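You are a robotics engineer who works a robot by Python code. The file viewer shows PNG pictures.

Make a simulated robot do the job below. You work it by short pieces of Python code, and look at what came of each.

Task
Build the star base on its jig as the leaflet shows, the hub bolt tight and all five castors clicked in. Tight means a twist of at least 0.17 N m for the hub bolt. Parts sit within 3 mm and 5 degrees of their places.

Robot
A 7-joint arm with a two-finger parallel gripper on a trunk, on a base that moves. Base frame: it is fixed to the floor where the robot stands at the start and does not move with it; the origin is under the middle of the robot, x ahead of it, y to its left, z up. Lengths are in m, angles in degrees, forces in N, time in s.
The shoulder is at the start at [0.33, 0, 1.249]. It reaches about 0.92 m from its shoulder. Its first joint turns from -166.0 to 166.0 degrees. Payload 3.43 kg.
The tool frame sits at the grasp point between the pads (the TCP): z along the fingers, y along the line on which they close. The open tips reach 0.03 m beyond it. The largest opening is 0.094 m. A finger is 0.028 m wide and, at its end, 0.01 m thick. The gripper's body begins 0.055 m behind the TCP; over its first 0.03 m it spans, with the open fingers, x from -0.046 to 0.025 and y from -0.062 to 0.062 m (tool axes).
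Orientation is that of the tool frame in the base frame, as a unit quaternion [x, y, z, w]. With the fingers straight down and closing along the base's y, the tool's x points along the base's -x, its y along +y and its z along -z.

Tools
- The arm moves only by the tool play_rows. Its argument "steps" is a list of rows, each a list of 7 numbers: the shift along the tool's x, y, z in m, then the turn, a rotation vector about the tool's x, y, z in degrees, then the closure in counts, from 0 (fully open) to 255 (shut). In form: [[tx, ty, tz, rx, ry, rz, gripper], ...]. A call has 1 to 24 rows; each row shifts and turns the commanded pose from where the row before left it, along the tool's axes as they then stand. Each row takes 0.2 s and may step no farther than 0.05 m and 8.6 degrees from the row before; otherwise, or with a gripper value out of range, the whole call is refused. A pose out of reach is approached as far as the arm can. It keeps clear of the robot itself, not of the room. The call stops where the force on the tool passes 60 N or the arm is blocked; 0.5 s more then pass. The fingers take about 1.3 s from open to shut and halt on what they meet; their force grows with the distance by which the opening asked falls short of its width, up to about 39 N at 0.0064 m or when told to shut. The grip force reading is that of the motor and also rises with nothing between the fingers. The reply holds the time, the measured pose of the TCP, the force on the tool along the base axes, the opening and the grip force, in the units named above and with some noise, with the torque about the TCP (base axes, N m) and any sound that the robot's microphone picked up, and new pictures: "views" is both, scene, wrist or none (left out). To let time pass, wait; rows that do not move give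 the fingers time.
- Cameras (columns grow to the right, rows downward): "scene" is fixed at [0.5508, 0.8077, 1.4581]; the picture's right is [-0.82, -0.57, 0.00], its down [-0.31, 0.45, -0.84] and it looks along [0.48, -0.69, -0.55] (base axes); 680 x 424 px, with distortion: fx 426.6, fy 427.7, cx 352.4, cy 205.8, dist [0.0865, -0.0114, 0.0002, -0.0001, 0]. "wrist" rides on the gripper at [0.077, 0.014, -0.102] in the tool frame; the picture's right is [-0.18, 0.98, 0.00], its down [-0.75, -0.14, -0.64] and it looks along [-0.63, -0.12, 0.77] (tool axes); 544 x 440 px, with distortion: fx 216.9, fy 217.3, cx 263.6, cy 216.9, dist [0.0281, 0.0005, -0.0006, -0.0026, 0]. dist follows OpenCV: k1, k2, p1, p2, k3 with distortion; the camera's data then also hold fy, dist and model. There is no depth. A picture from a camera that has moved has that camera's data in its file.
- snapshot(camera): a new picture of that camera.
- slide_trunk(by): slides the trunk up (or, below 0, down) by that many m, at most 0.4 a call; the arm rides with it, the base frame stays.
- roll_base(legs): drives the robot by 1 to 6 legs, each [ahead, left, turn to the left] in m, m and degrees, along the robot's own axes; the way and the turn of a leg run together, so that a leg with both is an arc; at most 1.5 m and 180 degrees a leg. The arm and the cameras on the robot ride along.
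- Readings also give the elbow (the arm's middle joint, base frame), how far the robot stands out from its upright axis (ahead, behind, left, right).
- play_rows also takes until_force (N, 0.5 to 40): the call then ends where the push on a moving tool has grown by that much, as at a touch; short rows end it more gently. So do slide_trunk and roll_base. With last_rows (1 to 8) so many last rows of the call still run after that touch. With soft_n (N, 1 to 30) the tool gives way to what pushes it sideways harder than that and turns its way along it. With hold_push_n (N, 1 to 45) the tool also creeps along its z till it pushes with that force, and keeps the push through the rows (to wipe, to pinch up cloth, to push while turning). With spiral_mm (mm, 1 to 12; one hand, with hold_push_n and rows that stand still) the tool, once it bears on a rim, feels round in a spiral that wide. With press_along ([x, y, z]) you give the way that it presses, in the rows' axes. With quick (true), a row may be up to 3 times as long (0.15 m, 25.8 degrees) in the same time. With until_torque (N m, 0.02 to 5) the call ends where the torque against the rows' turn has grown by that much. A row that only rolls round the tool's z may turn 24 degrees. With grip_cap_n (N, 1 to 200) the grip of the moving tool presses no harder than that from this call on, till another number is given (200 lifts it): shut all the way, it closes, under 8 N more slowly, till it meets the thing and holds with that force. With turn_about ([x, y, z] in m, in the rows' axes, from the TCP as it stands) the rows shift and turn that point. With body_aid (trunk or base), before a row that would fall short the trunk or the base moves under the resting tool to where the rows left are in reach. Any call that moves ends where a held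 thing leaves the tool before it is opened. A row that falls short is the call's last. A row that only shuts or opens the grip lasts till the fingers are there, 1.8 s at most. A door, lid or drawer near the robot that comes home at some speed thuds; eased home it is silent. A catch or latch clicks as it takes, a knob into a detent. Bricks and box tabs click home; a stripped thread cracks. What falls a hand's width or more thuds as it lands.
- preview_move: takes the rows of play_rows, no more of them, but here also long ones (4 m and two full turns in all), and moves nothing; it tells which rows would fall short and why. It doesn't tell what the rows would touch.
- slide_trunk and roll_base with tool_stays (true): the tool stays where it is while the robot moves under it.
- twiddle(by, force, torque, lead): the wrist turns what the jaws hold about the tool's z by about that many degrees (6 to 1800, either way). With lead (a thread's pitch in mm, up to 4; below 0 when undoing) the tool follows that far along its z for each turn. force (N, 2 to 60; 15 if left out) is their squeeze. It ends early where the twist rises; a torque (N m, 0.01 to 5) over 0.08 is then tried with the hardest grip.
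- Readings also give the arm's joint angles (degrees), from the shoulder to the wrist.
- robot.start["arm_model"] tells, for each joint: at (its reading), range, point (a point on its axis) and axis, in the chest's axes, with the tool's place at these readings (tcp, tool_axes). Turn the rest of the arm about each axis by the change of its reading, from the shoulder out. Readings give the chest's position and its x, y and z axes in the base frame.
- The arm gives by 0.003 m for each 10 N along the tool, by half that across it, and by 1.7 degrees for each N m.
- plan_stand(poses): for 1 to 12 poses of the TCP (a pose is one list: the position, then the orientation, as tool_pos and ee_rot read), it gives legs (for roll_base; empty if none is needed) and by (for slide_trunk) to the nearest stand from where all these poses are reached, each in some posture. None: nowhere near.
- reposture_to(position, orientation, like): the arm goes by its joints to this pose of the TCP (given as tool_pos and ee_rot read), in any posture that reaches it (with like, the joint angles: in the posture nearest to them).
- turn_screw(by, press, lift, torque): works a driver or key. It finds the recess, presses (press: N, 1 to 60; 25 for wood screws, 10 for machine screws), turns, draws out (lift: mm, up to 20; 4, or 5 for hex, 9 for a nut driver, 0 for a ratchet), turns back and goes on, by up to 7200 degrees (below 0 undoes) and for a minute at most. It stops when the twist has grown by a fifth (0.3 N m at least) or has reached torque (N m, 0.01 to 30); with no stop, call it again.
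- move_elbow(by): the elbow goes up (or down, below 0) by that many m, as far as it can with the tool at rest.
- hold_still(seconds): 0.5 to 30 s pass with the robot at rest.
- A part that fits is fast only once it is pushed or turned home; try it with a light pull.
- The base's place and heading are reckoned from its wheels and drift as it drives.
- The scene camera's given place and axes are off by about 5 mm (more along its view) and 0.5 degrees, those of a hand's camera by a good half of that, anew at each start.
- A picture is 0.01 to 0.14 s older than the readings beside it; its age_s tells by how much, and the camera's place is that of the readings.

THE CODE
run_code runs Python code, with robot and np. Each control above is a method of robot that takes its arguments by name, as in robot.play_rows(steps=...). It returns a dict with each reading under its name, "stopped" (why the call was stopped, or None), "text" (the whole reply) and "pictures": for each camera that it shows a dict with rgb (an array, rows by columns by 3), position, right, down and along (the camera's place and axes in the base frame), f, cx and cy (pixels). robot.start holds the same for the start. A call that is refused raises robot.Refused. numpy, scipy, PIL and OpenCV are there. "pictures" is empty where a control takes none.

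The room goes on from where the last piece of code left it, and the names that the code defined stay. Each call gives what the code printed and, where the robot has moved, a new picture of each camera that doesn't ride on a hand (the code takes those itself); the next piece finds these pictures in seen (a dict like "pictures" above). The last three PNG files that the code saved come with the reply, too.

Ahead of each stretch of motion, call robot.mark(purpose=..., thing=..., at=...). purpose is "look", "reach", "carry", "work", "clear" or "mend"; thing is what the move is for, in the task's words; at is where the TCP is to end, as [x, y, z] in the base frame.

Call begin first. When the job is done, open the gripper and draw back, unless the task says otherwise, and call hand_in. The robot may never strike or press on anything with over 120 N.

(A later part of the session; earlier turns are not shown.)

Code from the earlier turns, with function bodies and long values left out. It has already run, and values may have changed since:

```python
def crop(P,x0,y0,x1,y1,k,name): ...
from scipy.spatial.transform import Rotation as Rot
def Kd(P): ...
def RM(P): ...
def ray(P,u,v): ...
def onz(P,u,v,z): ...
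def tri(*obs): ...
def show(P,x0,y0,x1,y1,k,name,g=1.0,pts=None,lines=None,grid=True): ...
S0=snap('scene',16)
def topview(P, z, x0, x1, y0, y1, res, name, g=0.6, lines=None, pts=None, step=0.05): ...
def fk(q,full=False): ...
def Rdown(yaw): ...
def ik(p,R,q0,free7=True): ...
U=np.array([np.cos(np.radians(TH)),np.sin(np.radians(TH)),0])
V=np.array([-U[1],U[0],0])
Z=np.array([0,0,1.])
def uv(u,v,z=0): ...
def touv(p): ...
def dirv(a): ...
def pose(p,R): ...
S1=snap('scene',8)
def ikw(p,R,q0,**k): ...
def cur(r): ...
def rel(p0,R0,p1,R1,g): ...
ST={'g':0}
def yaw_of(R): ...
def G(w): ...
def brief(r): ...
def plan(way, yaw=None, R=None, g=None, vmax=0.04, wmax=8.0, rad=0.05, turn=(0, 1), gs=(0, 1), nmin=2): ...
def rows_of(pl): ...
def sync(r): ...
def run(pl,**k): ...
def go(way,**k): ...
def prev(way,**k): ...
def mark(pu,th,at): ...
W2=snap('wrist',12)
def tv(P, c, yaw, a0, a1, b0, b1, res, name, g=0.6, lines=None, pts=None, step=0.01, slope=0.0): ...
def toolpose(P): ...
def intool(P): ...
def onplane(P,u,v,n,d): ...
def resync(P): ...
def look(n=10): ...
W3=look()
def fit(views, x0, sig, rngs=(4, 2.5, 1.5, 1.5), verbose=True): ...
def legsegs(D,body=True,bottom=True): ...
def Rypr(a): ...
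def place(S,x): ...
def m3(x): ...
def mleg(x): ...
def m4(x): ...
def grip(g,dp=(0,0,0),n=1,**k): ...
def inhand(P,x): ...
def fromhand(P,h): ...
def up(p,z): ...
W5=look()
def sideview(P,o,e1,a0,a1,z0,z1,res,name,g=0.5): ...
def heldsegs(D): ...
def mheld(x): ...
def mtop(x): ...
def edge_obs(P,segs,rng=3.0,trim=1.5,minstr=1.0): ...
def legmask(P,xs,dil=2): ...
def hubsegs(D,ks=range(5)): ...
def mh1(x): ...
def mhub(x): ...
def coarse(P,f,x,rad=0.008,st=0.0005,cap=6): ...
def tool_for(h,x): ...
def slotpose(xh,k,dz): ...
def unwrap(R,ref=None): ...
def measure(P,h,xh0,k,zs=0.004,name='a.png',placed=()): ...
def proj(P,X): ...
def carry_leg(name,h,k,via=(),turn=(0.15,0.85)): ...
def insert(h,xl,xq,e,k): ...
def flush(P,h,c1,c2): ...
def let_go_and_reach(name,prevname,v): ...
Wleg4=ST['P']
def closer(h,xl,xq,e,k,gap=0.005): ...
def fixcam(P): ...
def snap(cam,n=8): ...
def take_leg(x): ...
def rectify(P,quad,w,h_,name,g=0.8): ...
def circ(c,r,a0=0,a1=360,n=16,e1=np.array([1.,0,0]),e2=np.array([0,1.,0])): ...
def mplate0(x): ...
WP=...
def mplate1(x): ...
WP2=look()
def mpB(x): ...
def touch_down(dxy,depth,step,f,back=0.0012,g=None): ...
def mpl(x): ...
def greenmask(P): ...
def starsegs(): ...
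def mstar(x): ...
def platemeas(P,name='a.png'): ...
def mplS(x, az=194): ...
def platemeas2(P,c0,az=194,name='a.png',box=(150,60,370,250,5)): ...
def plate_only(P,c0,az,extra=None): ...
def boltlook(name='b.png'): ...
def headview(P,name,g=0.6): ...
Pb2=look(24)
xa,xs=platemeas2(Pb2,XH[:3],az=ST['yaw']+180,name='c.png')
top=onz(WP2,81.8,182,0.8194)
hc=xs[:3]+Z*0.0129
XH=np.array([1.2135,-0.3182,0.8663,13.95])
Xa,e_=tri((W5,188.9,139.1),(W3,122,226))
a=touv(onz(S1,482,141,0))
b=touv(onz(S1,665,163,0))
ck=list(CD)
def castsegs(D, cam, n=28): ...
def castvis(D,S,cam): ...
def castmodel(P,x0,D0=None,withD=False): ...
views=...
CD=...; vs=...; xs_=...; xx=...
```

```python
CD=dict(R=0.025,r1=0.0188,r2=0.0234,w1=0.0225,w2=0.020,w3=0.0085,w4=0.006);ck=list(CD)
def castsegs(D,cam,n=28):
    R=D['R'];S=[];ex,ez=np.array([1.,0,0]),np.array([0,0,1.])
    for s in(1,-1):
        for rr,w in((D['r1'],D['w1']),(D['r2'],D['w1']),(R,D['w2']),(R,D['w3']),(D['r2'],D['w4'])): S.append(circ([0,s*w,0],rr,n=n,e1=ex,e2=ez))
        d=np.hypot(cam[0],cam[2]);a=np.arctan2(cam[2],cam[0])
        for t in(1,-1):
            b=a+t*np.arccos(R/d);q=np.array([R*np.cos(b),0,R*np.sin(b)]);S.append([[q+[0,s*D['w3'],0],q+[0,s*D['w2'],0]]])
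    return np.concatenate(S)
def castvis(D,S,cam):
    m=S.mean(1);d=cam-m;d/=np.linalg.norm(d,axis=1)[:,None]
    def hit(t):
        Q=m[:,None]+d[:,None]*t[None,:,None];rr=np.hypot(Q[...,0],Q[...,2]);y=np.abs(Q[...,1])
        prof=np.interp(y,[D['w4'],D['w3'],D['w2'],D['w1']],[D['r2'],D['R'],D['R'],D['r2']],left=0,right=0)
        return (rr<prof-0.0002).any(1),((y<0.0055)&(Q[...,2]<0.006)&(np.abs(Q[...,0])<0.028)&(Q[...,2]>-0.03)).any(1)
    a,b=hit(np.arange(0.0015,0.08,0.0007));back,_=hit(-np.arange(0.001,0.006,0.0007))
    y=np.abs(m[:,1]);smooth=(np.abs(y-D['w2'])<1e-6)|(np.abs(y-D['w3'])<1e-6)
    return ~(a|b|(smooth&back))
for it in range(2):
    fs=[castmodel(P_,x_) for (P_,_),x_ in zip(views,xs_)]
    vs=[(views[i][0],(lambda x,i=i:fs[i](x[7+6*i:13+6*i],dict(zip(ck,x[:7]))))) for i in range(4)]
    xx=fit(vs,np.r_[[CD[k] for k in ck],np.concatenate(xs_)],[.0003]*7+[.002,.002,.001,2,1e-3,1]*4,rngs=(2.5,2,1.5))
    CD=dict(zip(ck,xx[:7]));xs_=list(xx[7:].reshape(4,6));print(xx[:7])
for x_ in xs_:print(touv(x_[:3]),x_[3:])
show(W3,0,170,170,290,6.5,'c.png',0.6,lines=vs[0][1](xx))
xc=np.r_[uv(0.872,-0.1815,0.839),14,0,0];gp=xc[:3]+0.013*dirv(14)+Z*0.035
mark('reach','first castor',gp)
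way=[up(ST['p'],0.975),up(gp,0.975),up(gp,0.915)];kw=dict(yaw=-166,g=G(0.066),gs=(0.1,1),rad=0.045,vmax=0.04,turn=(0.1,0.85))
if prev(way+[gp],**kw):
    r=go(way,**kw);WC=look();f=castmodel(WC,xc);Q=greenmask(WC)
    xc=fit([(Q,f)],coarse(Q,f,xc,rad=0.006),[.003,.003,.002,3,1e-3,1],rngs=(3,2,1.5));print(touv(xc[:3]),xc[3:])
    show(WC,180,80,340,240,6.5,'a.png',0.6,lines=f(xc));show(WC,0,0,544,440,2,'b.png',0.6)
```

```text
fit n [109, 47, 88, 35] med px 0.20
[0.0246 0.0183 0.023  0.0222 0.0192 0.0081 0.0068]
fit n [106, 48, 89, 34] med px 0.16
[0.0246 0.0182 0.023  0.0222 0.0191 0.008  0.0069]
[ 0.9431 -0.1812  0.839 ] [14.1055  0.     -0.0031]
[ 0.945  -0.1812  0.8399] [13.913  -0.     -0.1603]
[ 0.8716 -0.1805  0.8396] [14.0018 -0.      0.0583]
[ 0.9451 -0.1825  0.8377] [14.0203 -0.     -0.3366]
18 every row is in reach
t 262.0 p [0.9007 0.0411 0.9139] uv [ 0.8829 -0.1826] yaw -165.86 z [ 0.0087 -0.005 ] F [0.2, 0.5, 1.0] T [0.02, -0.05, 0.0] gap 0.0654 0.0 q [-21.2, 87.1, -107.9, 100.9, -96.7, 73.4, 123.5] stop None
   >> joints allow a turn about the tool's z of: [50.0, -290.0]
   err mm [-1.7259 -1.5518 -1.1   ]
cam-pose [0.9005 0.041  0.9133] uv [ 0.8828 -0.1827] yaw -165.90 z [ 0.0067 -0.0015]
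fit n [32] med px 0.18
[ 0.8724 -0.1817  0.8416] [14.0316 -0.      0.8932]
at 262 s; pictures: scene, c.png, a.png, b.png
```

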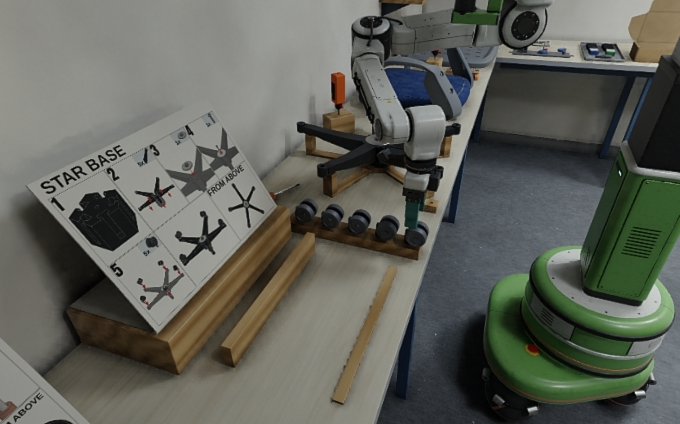

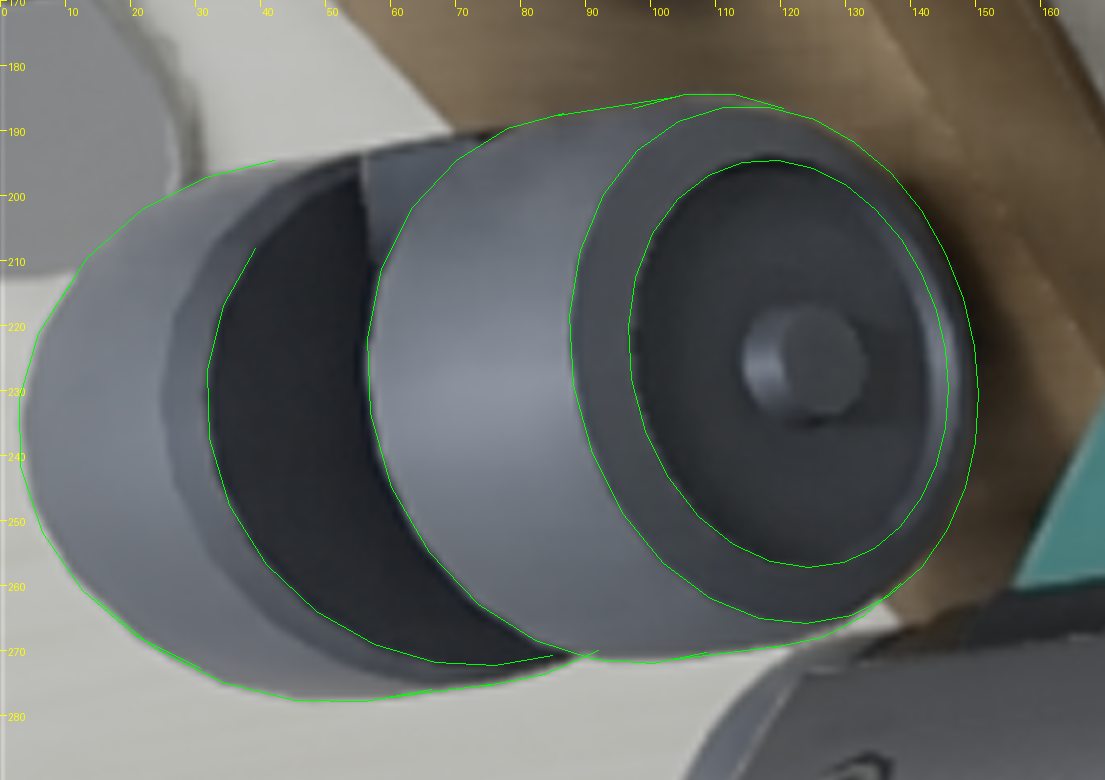

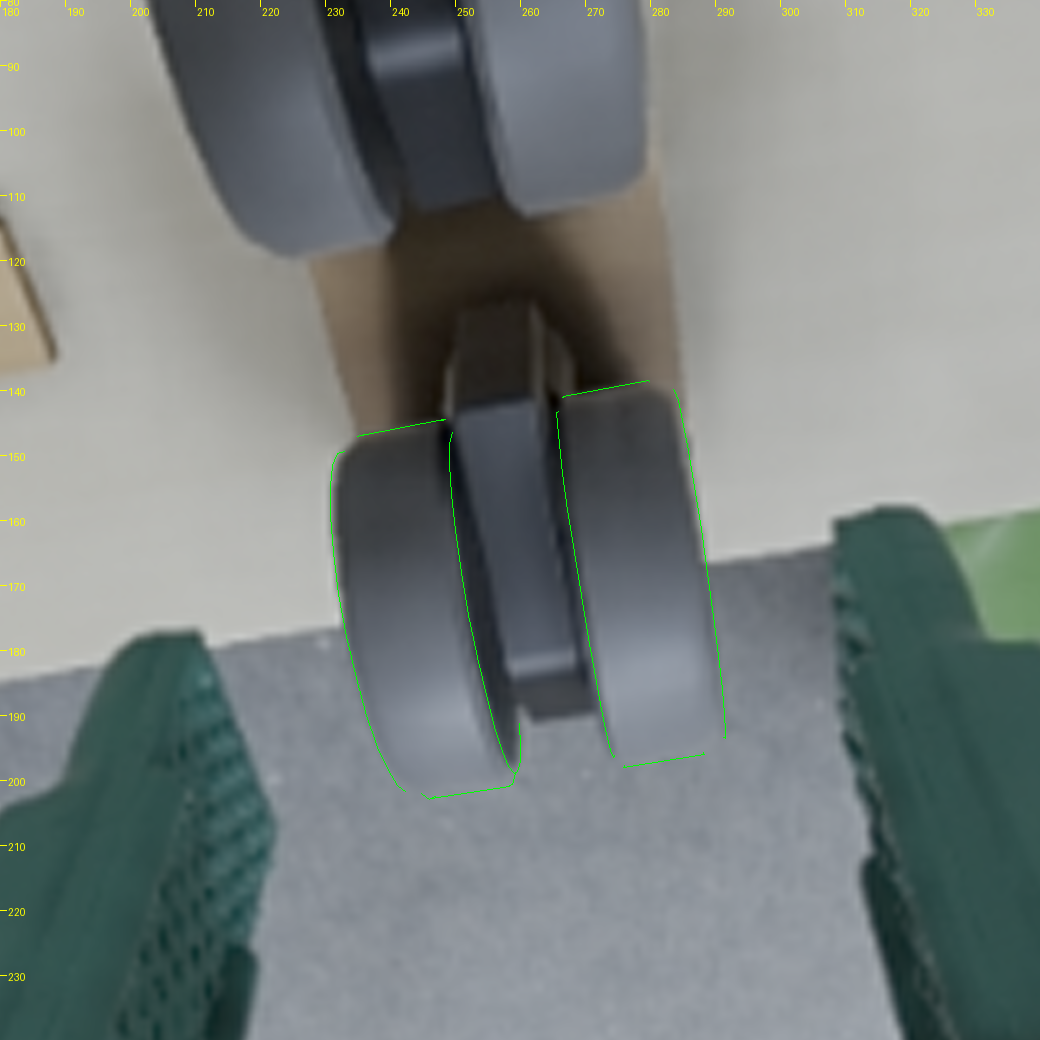

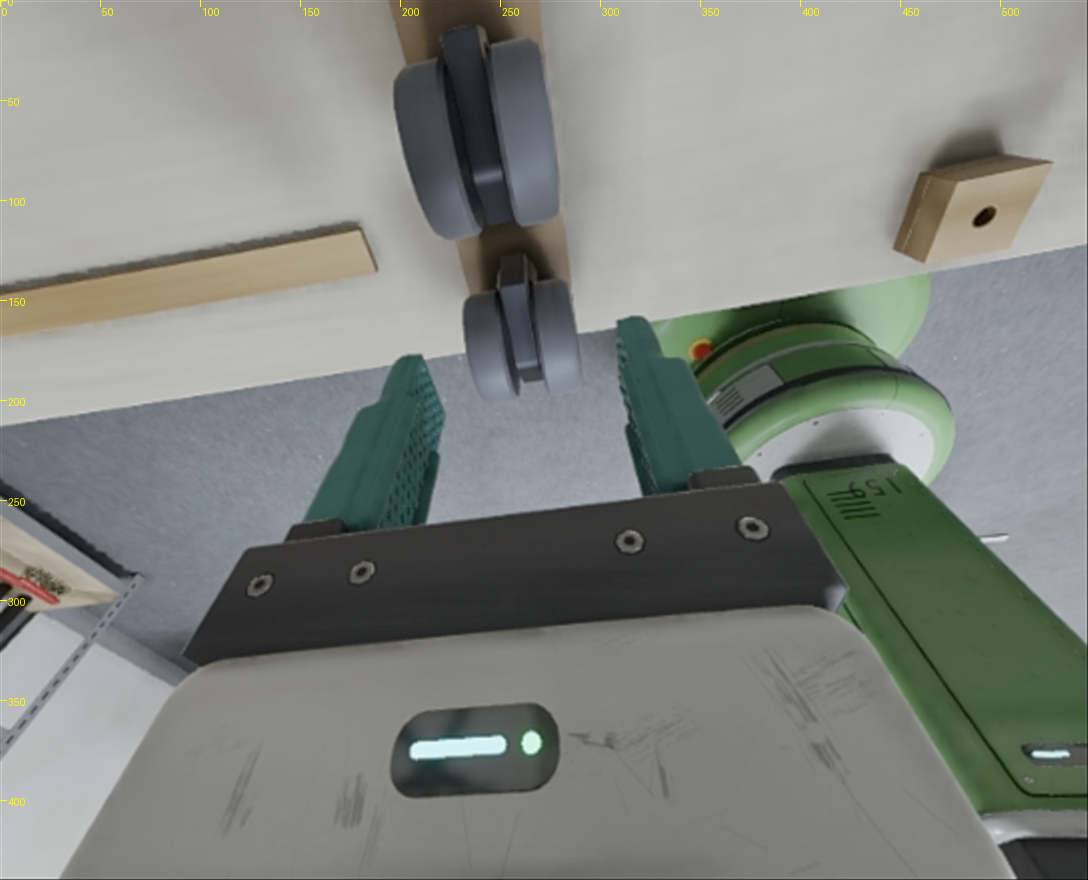

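```python
def castfit(P,x0,zs=0.001,rad=0.005,name='a.png',box=(180,90,340,260,6)):
    f=castmodel(P,x0);Q=greenmask(P)
    c=coarse(Q,f,x0,rad=rad) if rad else x0;f=castmodel(P,c)
    x=fit([(Q,f)],c,[.003,.003,zs,3,1e-3,0.3],rngs=(3,2,1.5));print('castor',touv(x[:3]),x[3:],'in tool',inhand(P,x)[0])
    if name: show(P,*box,name,0.6,lines=f(x))
    return x
xc[2]=0.8395;xc[5]=0;xc=castfit(WC,xc,zs=0.0003,name=None)
gp=xc[:3]+0.013*dirv(xc[3])+Z*0.035
r=go([gp+Z*0.025,gp],yaw=xc[3]-180,vmax=0.014,turn=(0,0.5))
WC1=look();xc1=castfit(WC1,xc,name=None)
r=grip(255)
WC2=look();xc2=castfit(WC2,xc1,rad=0.002,name='b.png');hc_=inhand(WC2,xc2)
def sock(k): return XH[:3]+0.278*dirv(XH[3]+72*k)+Z*0.0225
mark('carry','first castor',sock(1)+Z*0.07)
r=go([ST['p']+Z*0.06],vmax=0.012)
WC3=look(16);xc3=castfit(WC3,fromhand(WC3,hc_),rad=0)
SC=snap('scene',12);show(SC,380,170,460,265,11,'c.png',0.6)
```

```text
fit n [32] med px 0.24
castor [ 0.8726 -0.1818  0.8412] [13.5126  0.      0.2923] in tool [-0.0106 -0.0011  0.072 ]
t 263.2 p [0.9034 0.0404 0.8737] uv [ 0.8854 -0.184 ] yaw -166.33 z [-0.004  -0.0005] F [0.2, 0.1, -0.5] T [0.01, -0.06, 0.01] gap 0.0654 0.0 q [-21.3, 83.6, -110.6, 98.1, -99.6, 70.6, 122.6] stop None
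   >> joints allow a turn about the tool's z of: [50.0, -290.0]
   err mm [ 0.2497 -2.0007 -2.527 ]
cam-pose [0.9041 0.0415 0.8759] uv [ 0.8864 -0.1831] yaw -166.30 z [-0.0058 -0.0003]
fit n [34] med px 0.29
castor [ 0.8736 -0.1821  0.8413] [13.1409  0.      0.0169] in tool [-0.0126 -0.0008  0.0347]
t 264.8 p [0.9042 0.0419 0.8772] uv [ 0.8865 -0.1827] yaw -166.33 z [-0.006  -0.0007] F [0.2, -0.1, 1.3] T [-0.03, 0.03, -0.01] gap 0.046 38.6 q [-21.3, 83.6, -110.5, 98.1, -99.4, 70.7, 122.4] stop None
   >> mean force: [-0.22, -0.08, 0.72]
   >> joints allow a turn about the tool's z of: [50.0, -290.0]
   err mm [0.057  0.3692 1.3467]
cam-pose [0.9031 0.0422 0.8758] uv [ 0.8855 -0.1822] yaw -166.40 z [-0.0064 -0.0003]
fit n [18] med px 0.38
castor [ 0.8725 -0.183   0.84  ] [13.904   0.      0.0917] in tool [-0.0128  0.001   0.0359]
t 266.7 p [0.9037 0.0424 0.9355] uv [ 0.8862 -0.1821] yaw -166.33 z [-0.006  -0.0007] F [0.0, 0.4, -1.3] T [-0.01, -0.03, 0.01] gap 0.046 38.4 q [-20.1, 88.7, -105.9, 101.7, -94.4, 74.5, 123.0] stop None
   >> joints allow a turn about the tool's z of: [50.0, -290.0]
   err mm [ 0.634   0.2249 -0.307 ]
cam-pose [0.9033 0.043  0.9364] uv [ 0.8859 -0.1815] yaw -166.43 z [-0.0052  0.0032]
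fit n [18] med px 0.59
castor [ 0.8723 -0.1821  0.9003] [12.7003 -0.1155  0.2314] in tool [-0.0134  0.001   0.0361]
at 267 s; pictures: scene, b.png, a.png, c.png
```

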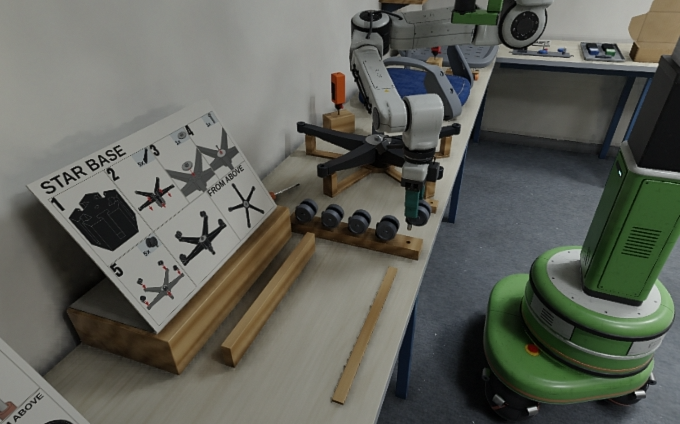

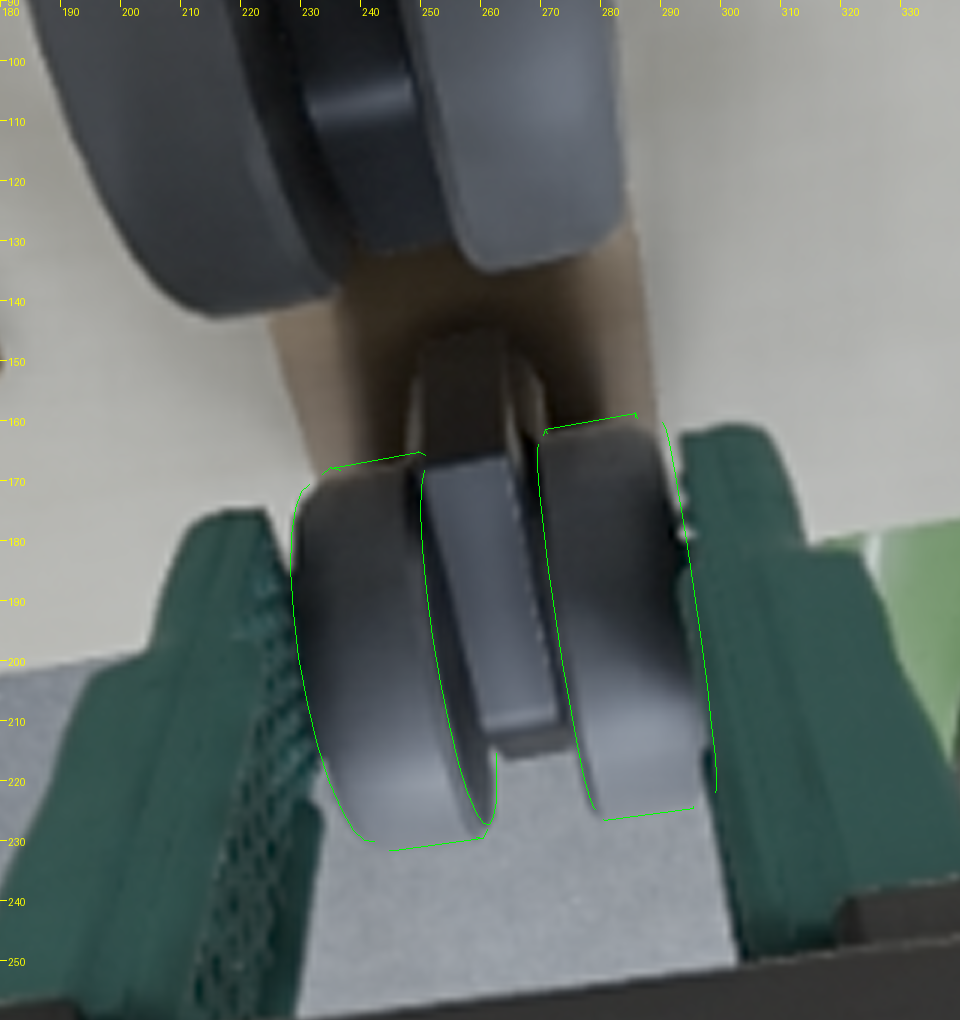

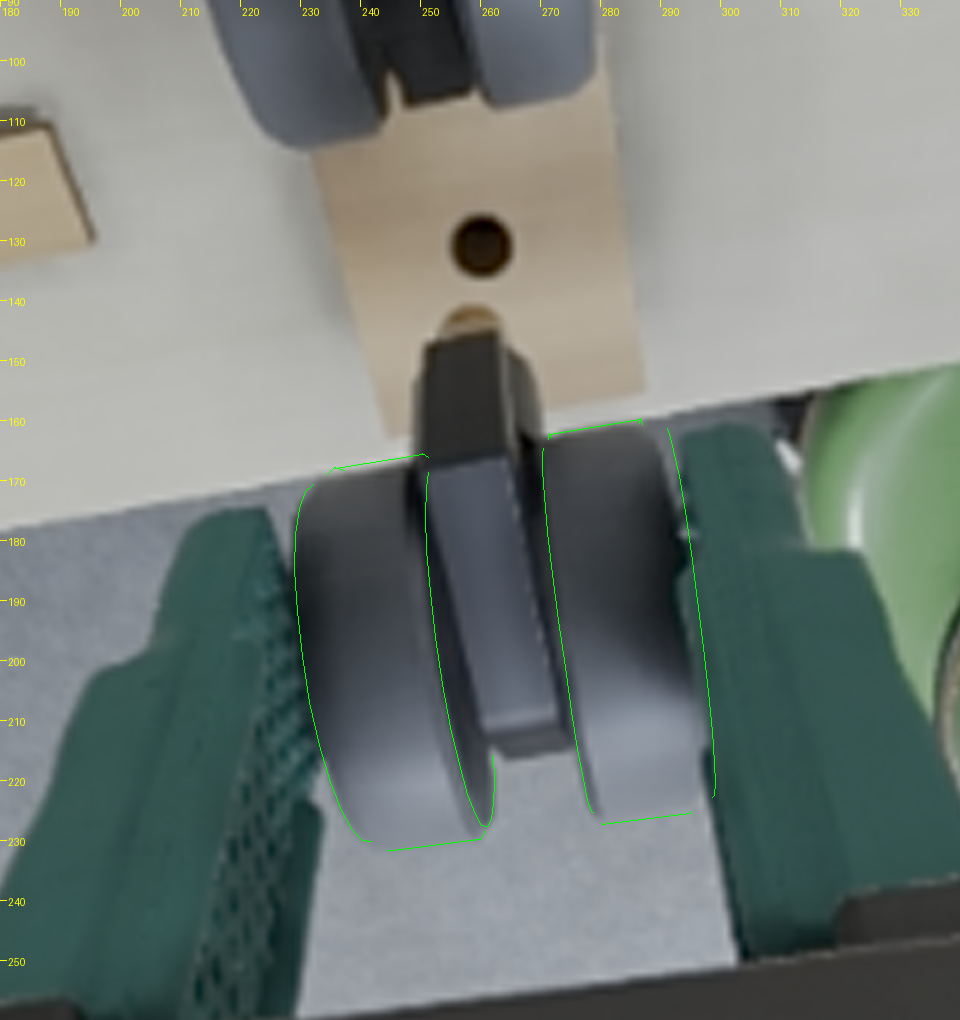

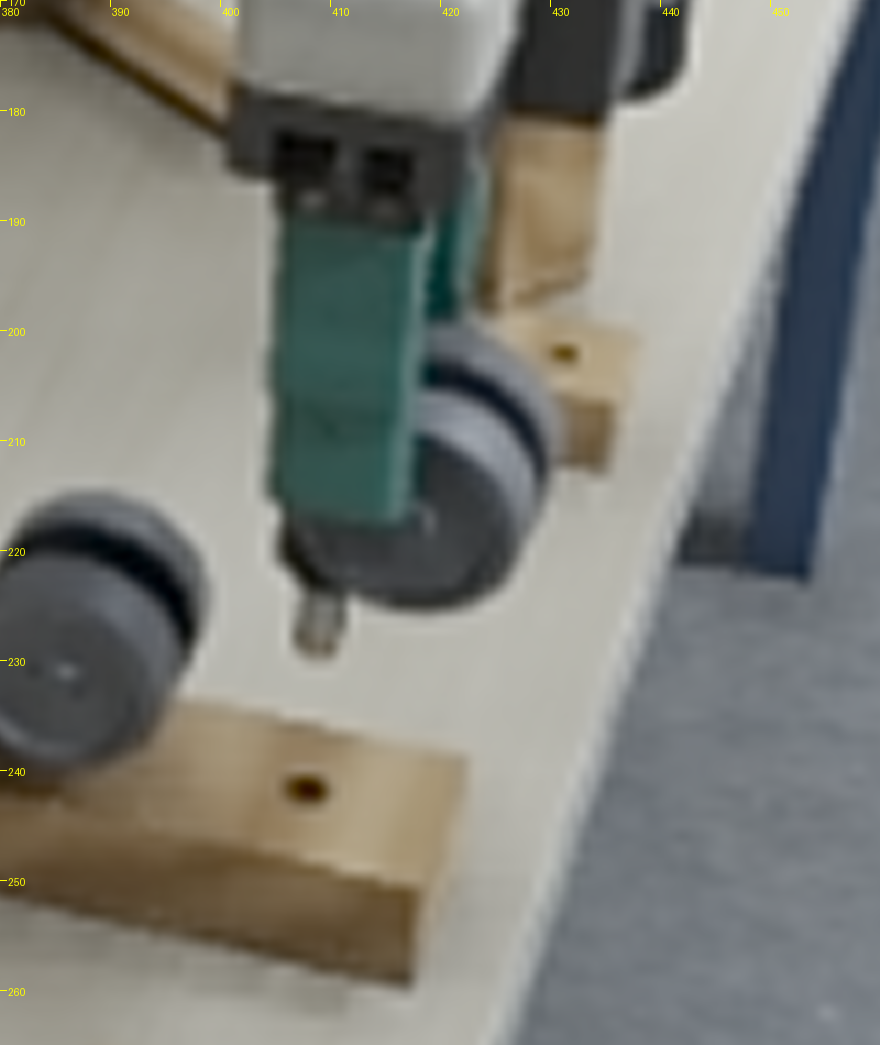

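```python
A,e1=tri((WC3,260.3,131),(SC,408,241.7));B,e2=tri((WC3,258.6,146.6),(SC,409,228.5));print(touv(A),e1,touv(B),e2,touv(B-A))
print(ST['R'].T@(B-ST['p']))
for z in(0.80,0.805,0.81):
    a=onz(WC3,255.1,131,z);b=onz(WC3,265.5,131,z);print(z,touv((a+b)/2),np.linalg.norm(a-b),touv(onz(WC3,287.5,154.7,z)),touv(onz(WC3,244.5,162.5,z)))
T=intool(WC3)
for z in(0.08,0.085,0.09):
    a=onplane(T,253,146.6,[0,0,1],z);b=onplane(T,264.2,146.6,[0,0,1],z);print(z,(a+b)/2,np.linalg.norm(a-b))
print(touv(tri((WC3,287.5,154.7),(WP,367,52))[0]))
show(WC3,235,115,285,170,18,'a.png',0.6)
xk=fit([(WP,lambda x:np.r_[circ(x[:3],x[3],n=20),circ(x[:3],x[4],n=12)])],np.r_[onz(WP,38,167.5,0.888),0.013,0.0058],[.002,.002,1e-5,.002,.001]);print(touv(xk[:3]),xk[3:],touv(sock(2)))
show(WP,0,120,110,200,9,'b.png',0.5,lines=np.r_[circ(xk[:3],xk[3],n=20),circ(xk[:3],xk[4],n=12)])
```

```text
[ 0.8926 -0.1808  0.8125] [0.0, 0.0] [ 0.893  -0.1799  0.8528] [0.2, 0.2] [0.0004 0.0008 0.0403]
[ 0.0074 -0.0013  0.0835]
0.8 [ 0.8884 -0.1797  0.8   ] 0.011141799984264431 [ 0.8563 -0.205   0.8   ] [ 0.8566 -0.1539  0.8   ]
0.805 [ 0.8901 -0.1801  0.805 ] 0.010907408804372212 [ 0.8587 -0.2049  0.805 ] [ 0.8589 -0.1549  0.805 ]
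0.81 [ 0.8917 -0.1806  0.81  ] 0.010673017624479992 [ 0.861  -0.2047  0.81  ] [ 0.8612 -0.1558  0.81  ]
0.08 [ 0.009 -0.001  0.08 ] 0.00959708658627053
0.085 [ 0.007  -0.0015  0.085 ] 0.009861178126894373
0.09 [ 0.005  -0.0019  0.09  ] 0.010125269667518217
[ 0.8599 -0.2054  0.8066]
fit n [24] med px 0.29
[ 0.8723 -0.438   0.888 ] [0.0148 0.0056] [ 0.8734 -0.4433  0.8888]
at 267 s; pictures: a.png, b.png
```

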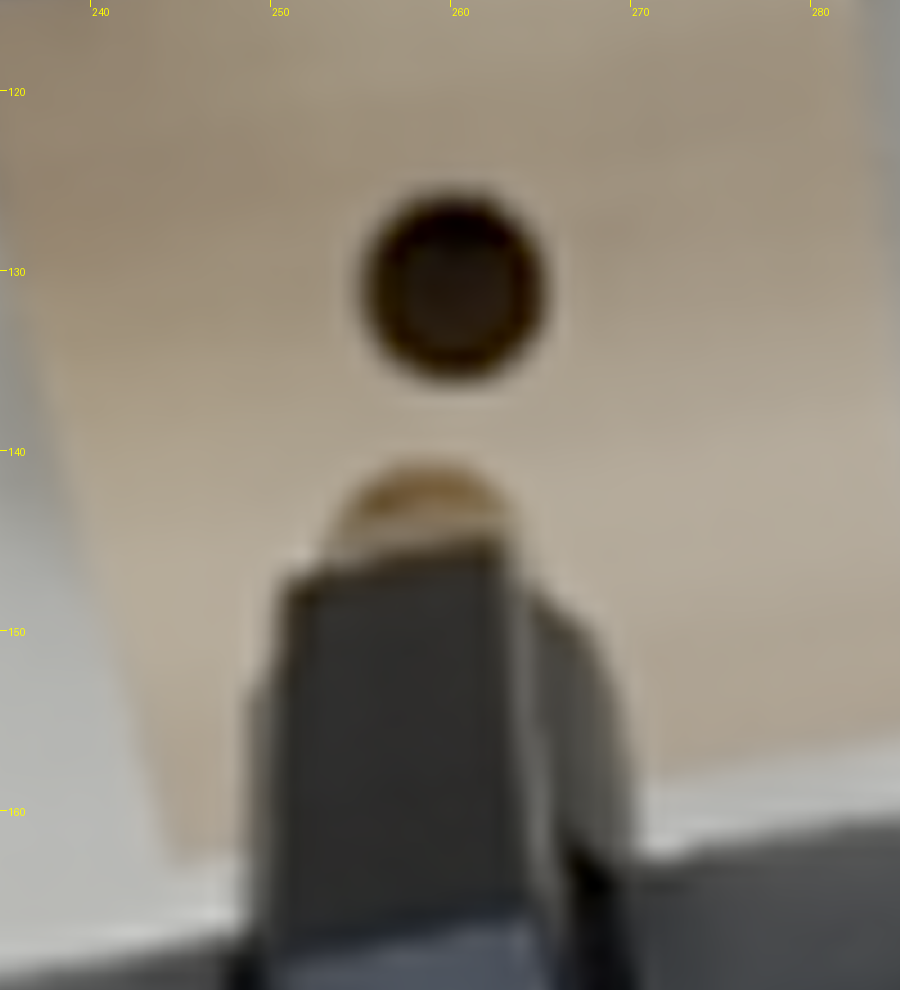

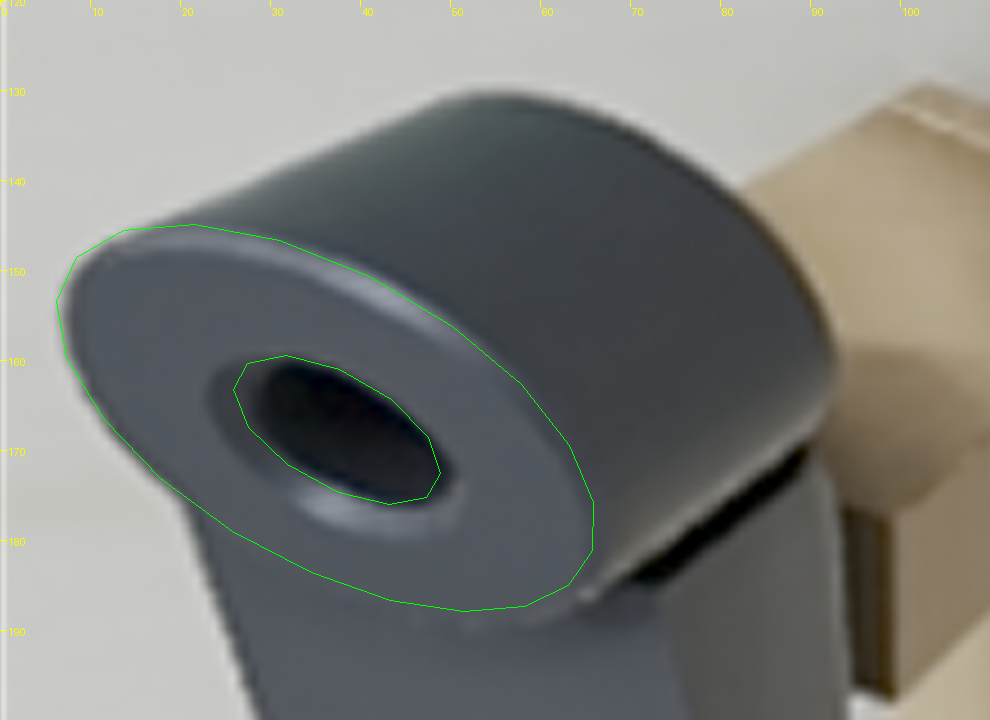

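```python
for px in[(256.65,146),(257.1,167)]: print(onplane(T,*px,[1,0,0],0.015))
print(onplane(T,266.3,211,[1,0,0],-0.0125))
tipC=np.array([0.0054,-0.0018,0.089])
def socksegs(x,az):
    # top face's outer edge, mouth of the chamfer, and the boss's lower front edge
    return np.r_[circ(x[:3]-Z*0.0008,0.015,az-115,az+115,16),circ(x[:3]-Z*0.0015,0.0054,n=10)]
k=1;ya=XH[3]+72*k-180;R=Rdown(ya);tg=sock(k)+Z*0.028-R@tipC
way=[up(ST['p'],1.02),up(tg,1.02),tg];kw=dict(yaw=ya,vmax=0.032,rad=0.04,turn=(0.15,0.9))
if prev(way+[tg-Z*0.055],**kw):
    r=go(way,**kw);WD=look(16)
    f=lambda x:socksegs(x,XH[3]+72*k)
    show(WD,220,95,300,175,13,'a.png',0.5,lines=f(sock(k)),pts=[ST['p']+ST['R']@tipC])
```

```text
[ 0.015  -0.0011  0.0666]
[ 0.015  -0.      0.0307]
[-0.0125  0.0011  0.0174]
17 every row is in reach
t 270.4 p [ 1.235  -0.0481  1.006 ] uv [ 1.1849 -0.3517] yaw -94.21 z [ 0.0082 -0.0088] F [-0.6, -0.2, -0.8] T [0.01, -0.02, 0.0] gap 0.046 38.9 q [16.3, 93.7, -100.1, 89.0, -86.5, 80.5, 0.5] stop None
   >> joints allow a turn about the tool's z of: [170.0, -170.0]
   err mm [ 0.4516 -1.6921  0.2   ]
cam-pose [ 1.236  -0.0461  1.0082] uv [ 1.1863 -0.3499] yaw -94.27 z [ 0.0047 -0.0094]
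at 270 s; pictures: scene, a.png
```

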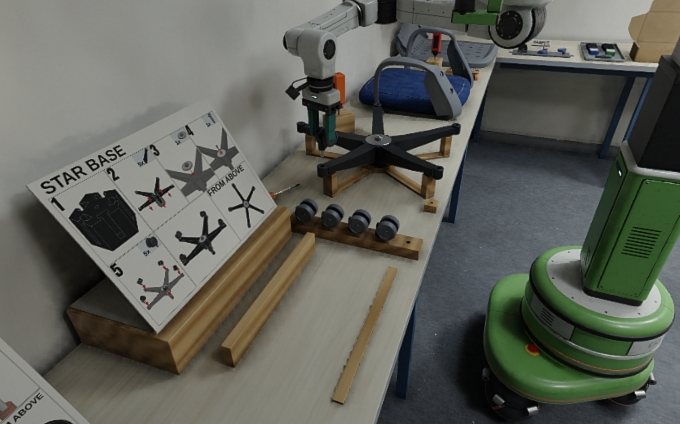

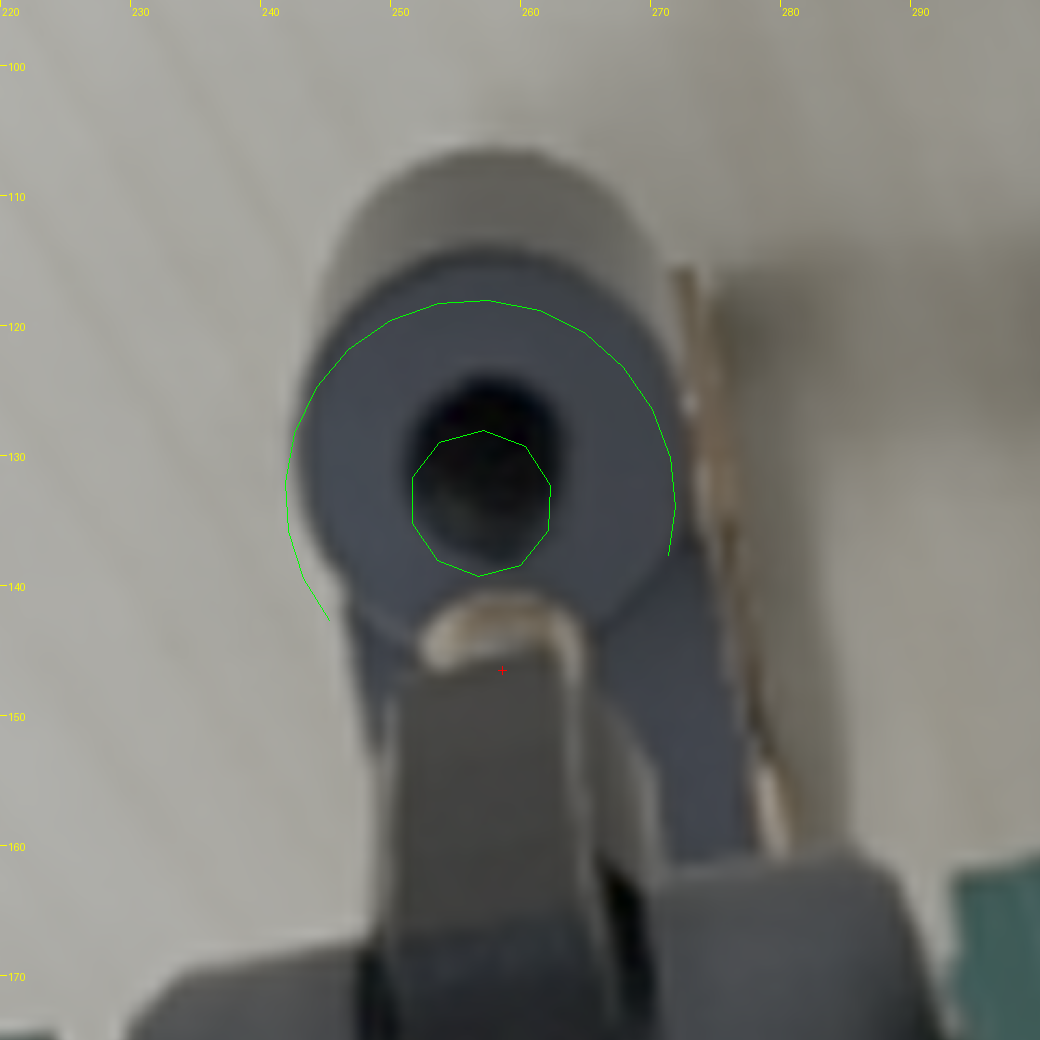

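```python
def sockfit(P,k,x0,arcs,hole=True,name='a.png',box=(220,95,300,175,13),pts=None,rad=0.006):
    az=XH[3]+72*k
    def f(x):
        S=[circ(x[:3]-Z*0.001,x[3],az+a,az+b,max(2,int((b-a)/18))) for a,b in arcs]
        return np.concatenate(S)
    x0=np.r_[x0[:3],0.015];c=coarse(P,f,x0,rad=rad,cap=12) if rad else x0
    x=fit([(P,f)],c,[.003,.003,1e-6,.0005],rngs=(2.5,2,1.5));print('socket',x,touv(x[:3]))
    show(P,*box,name,0.5,lines=np.r_[f(x),circ(x[:3],0.0066)],pts=pts);return x
def sock(k): return XH[:3]+0.278*dirv(XH[3]+72*k)+Z*0.0235
xk=sockfit(WD,k,sock(k),[(-110,110)],name='b.png')
stemT=np.array([0,-0.028,1.]);stemT/=np.linalg.norm(stemT)
def upright(R,ax):
    w=np.cross(R@ax,-Z);return Rot.from_rotvec(w/np.linalg.norm(w)*np.arcsin(np.linalg.norm(w))).as_matrix()@R
R=upright(Rdown(ya),stemT)
r=go([xk[:3]+Z*0.006-R@tipC],yaw=ya,R=R,vmax=0.007,turn=(0,0.7))
WD1=look(16);tip=ST['p']+ST['R']@tipC
xk=sockfit(WD1,k,xk,[(-105,95)],pts=[tip,up(tip,xk[2])]);e=tip-xk[:3];print('tip off mm',e*1000,ST['R']@stemT)
```

```text
fit n [12] med px 0.08
socket [ 1.235  -0.0375  0.8898  0.0153] [ 1.1875 -0.3414  0.8898]
t 271.8 p [ 1.2328 -0.0452  0.9835] uv [ 1.1834 -0.3483] yaw -93.97 z [0.0256 0.0048] F [0.3, 0.0, -1.4] T [0.02, -0.01, 0.0] gap 0.046 38.6 q [15.9, 92.1, -101.7, 89.7, -89.3, 78.0, 1.6] stop None
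   >> joints allow a turn about the tool's z of: [170.0, -170.0]
   err mm [-1.1369 -2.3859 -1.3155]
cam-pose [ 1.2315 -0.0438  0.9847] uv [ 1.1825 -0.3467] yaw -94.01 z [0.0237 0.0036]
fit n [11] med px 0.06
socket [ 1.2339 -0.0377  0.8898  0.0153] [ 1.1863 -0.3413  0.8898]
tip off mm [-1.7166 -0.2594  5.9026] [-0.0043  0.0056 -1.    ]
at 272 s; pictures: scene, b.png, a.png
```

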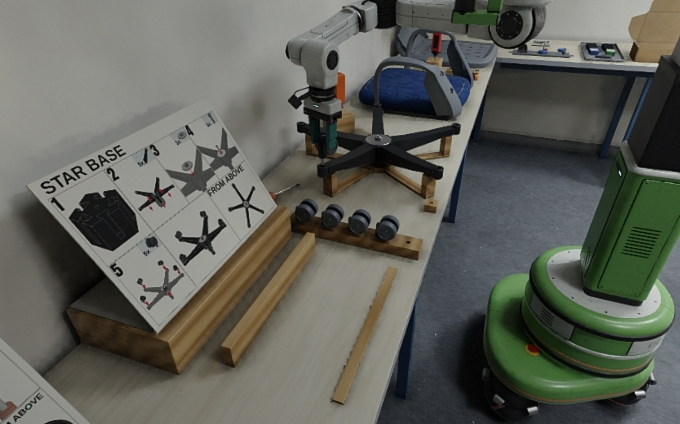

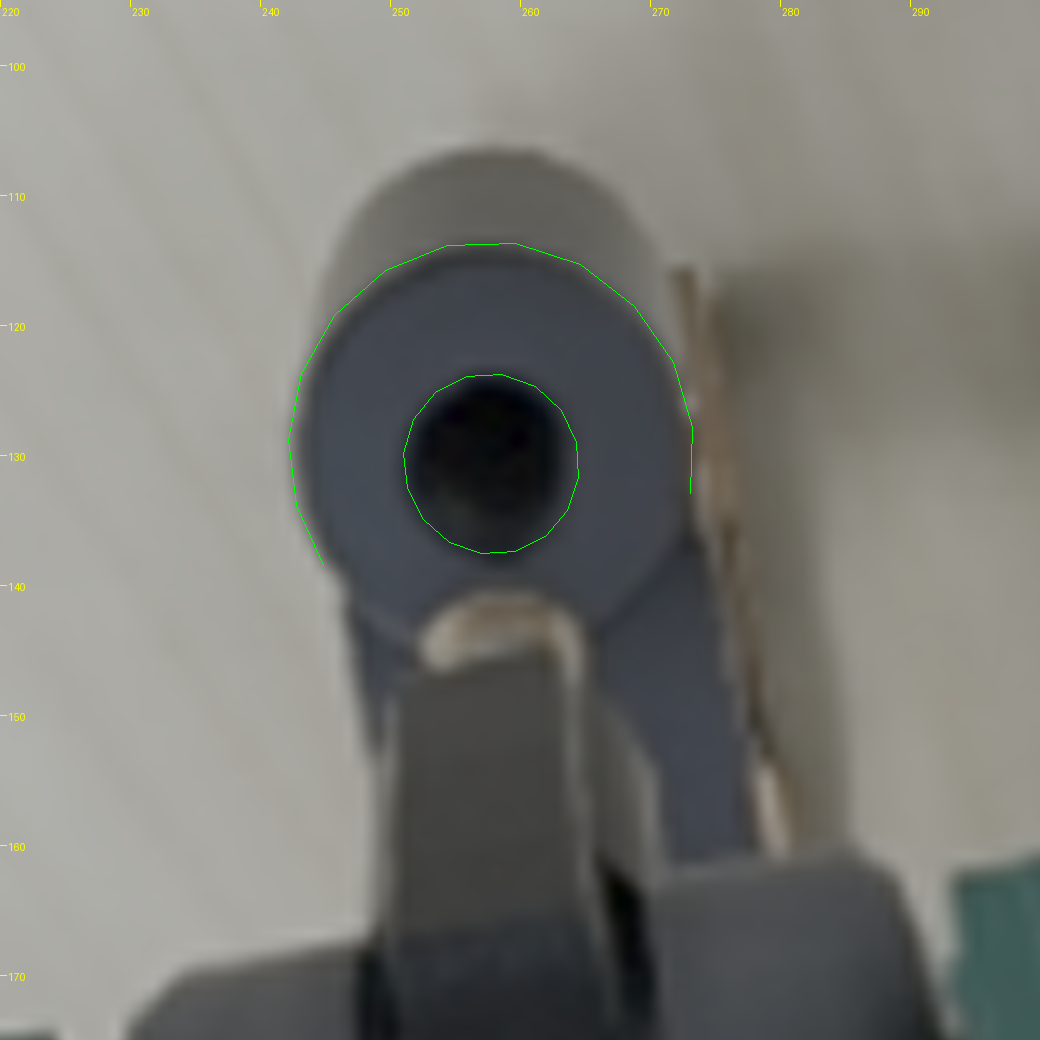

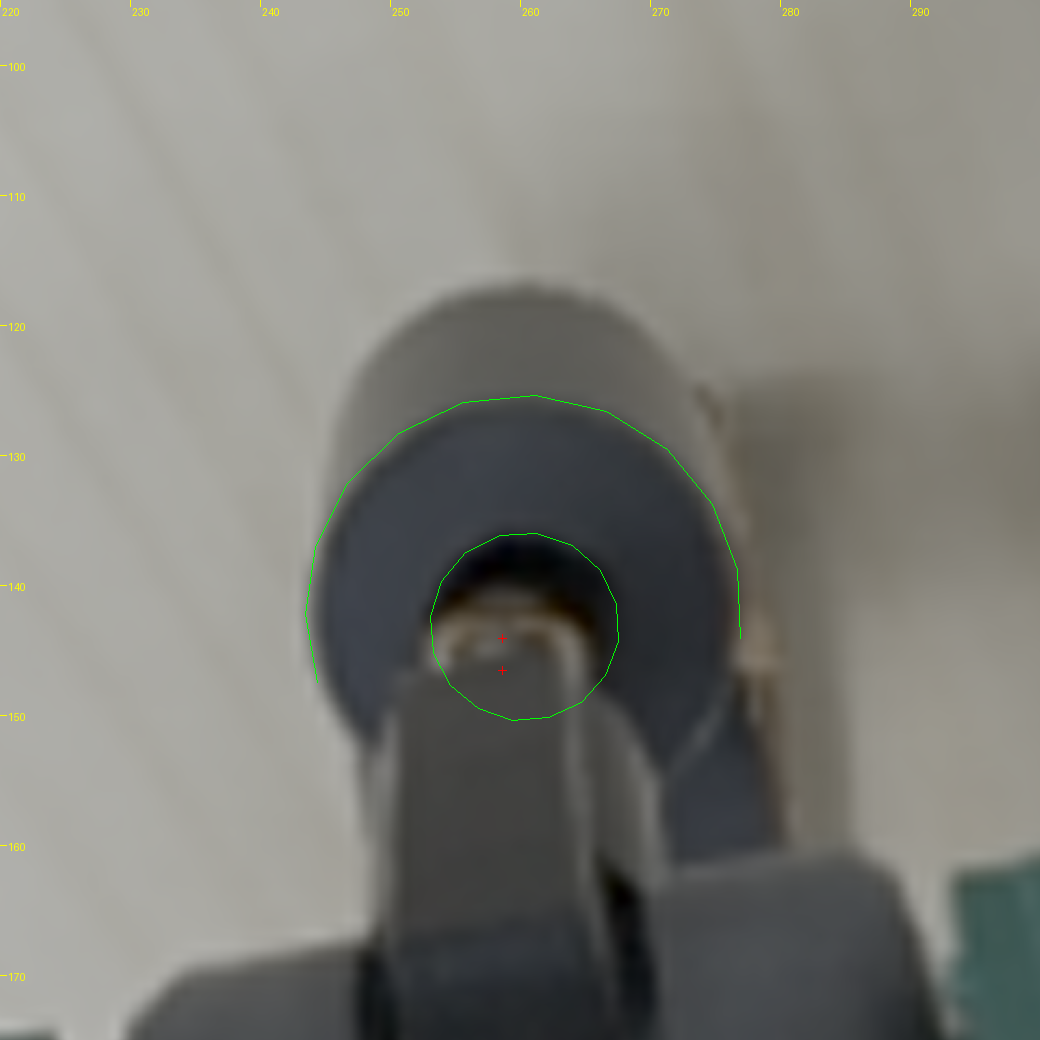

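```python
r=touch_down(-e,0.030,0.002,8,back=0)
WD2=look(12);tip=ST['p']+ST['R']@tipC
xk2=sockfit(WD2,k,xk,[(-100,90)],pts=[tip],box=(210,110,310,240,8),rad=0.004);print('tip off mm',(tip-xk2[:3])*1000)
S=snap('scene',8);show(S,295,110,360,185,14,'b.png',0.55)
```

```text
t 275.5 p [ 1.2353 -0.0447  0.9592] uv [ 1.186  -0.3484] yaw -93.65 z [ 0.0254 -0.0008] F [0.5, 1.9, 0.0] T [-0.19, 0.0, 0.13] gap 0.046 38.7 q [15.2, 90.1, -103.5, 88.1, -91.0, 76.5, 0.9] stop stopped in row 15: the force on the tool changed by as much as was asked; the commanded pose now lies on the row's line, as far along as the tool got
   >> joints allow a turn about the tool's z of: [170.0, -170.0]
   >> heard: snap
   >> stopped in row 15: the force on the tool changed by as much as was asked; the commanded pose now lies on the row's line, as far along as the tool got
cam-pose [ 1.2351 -0.0421  0.9583] uv [ 1.1864 -0.3459] yaw -93.66 z [ 0.0253 -0.0016]
fit n [10] med px 0.12
socket [ 1.2362 -0.037   0.8898  0.0151] [ 1.1887 -0.3412  0.8898]
tip off mm [ -0.3028   0.2861 -20.5469]
at 276 s; pictures: scene, a.png, b.png
```

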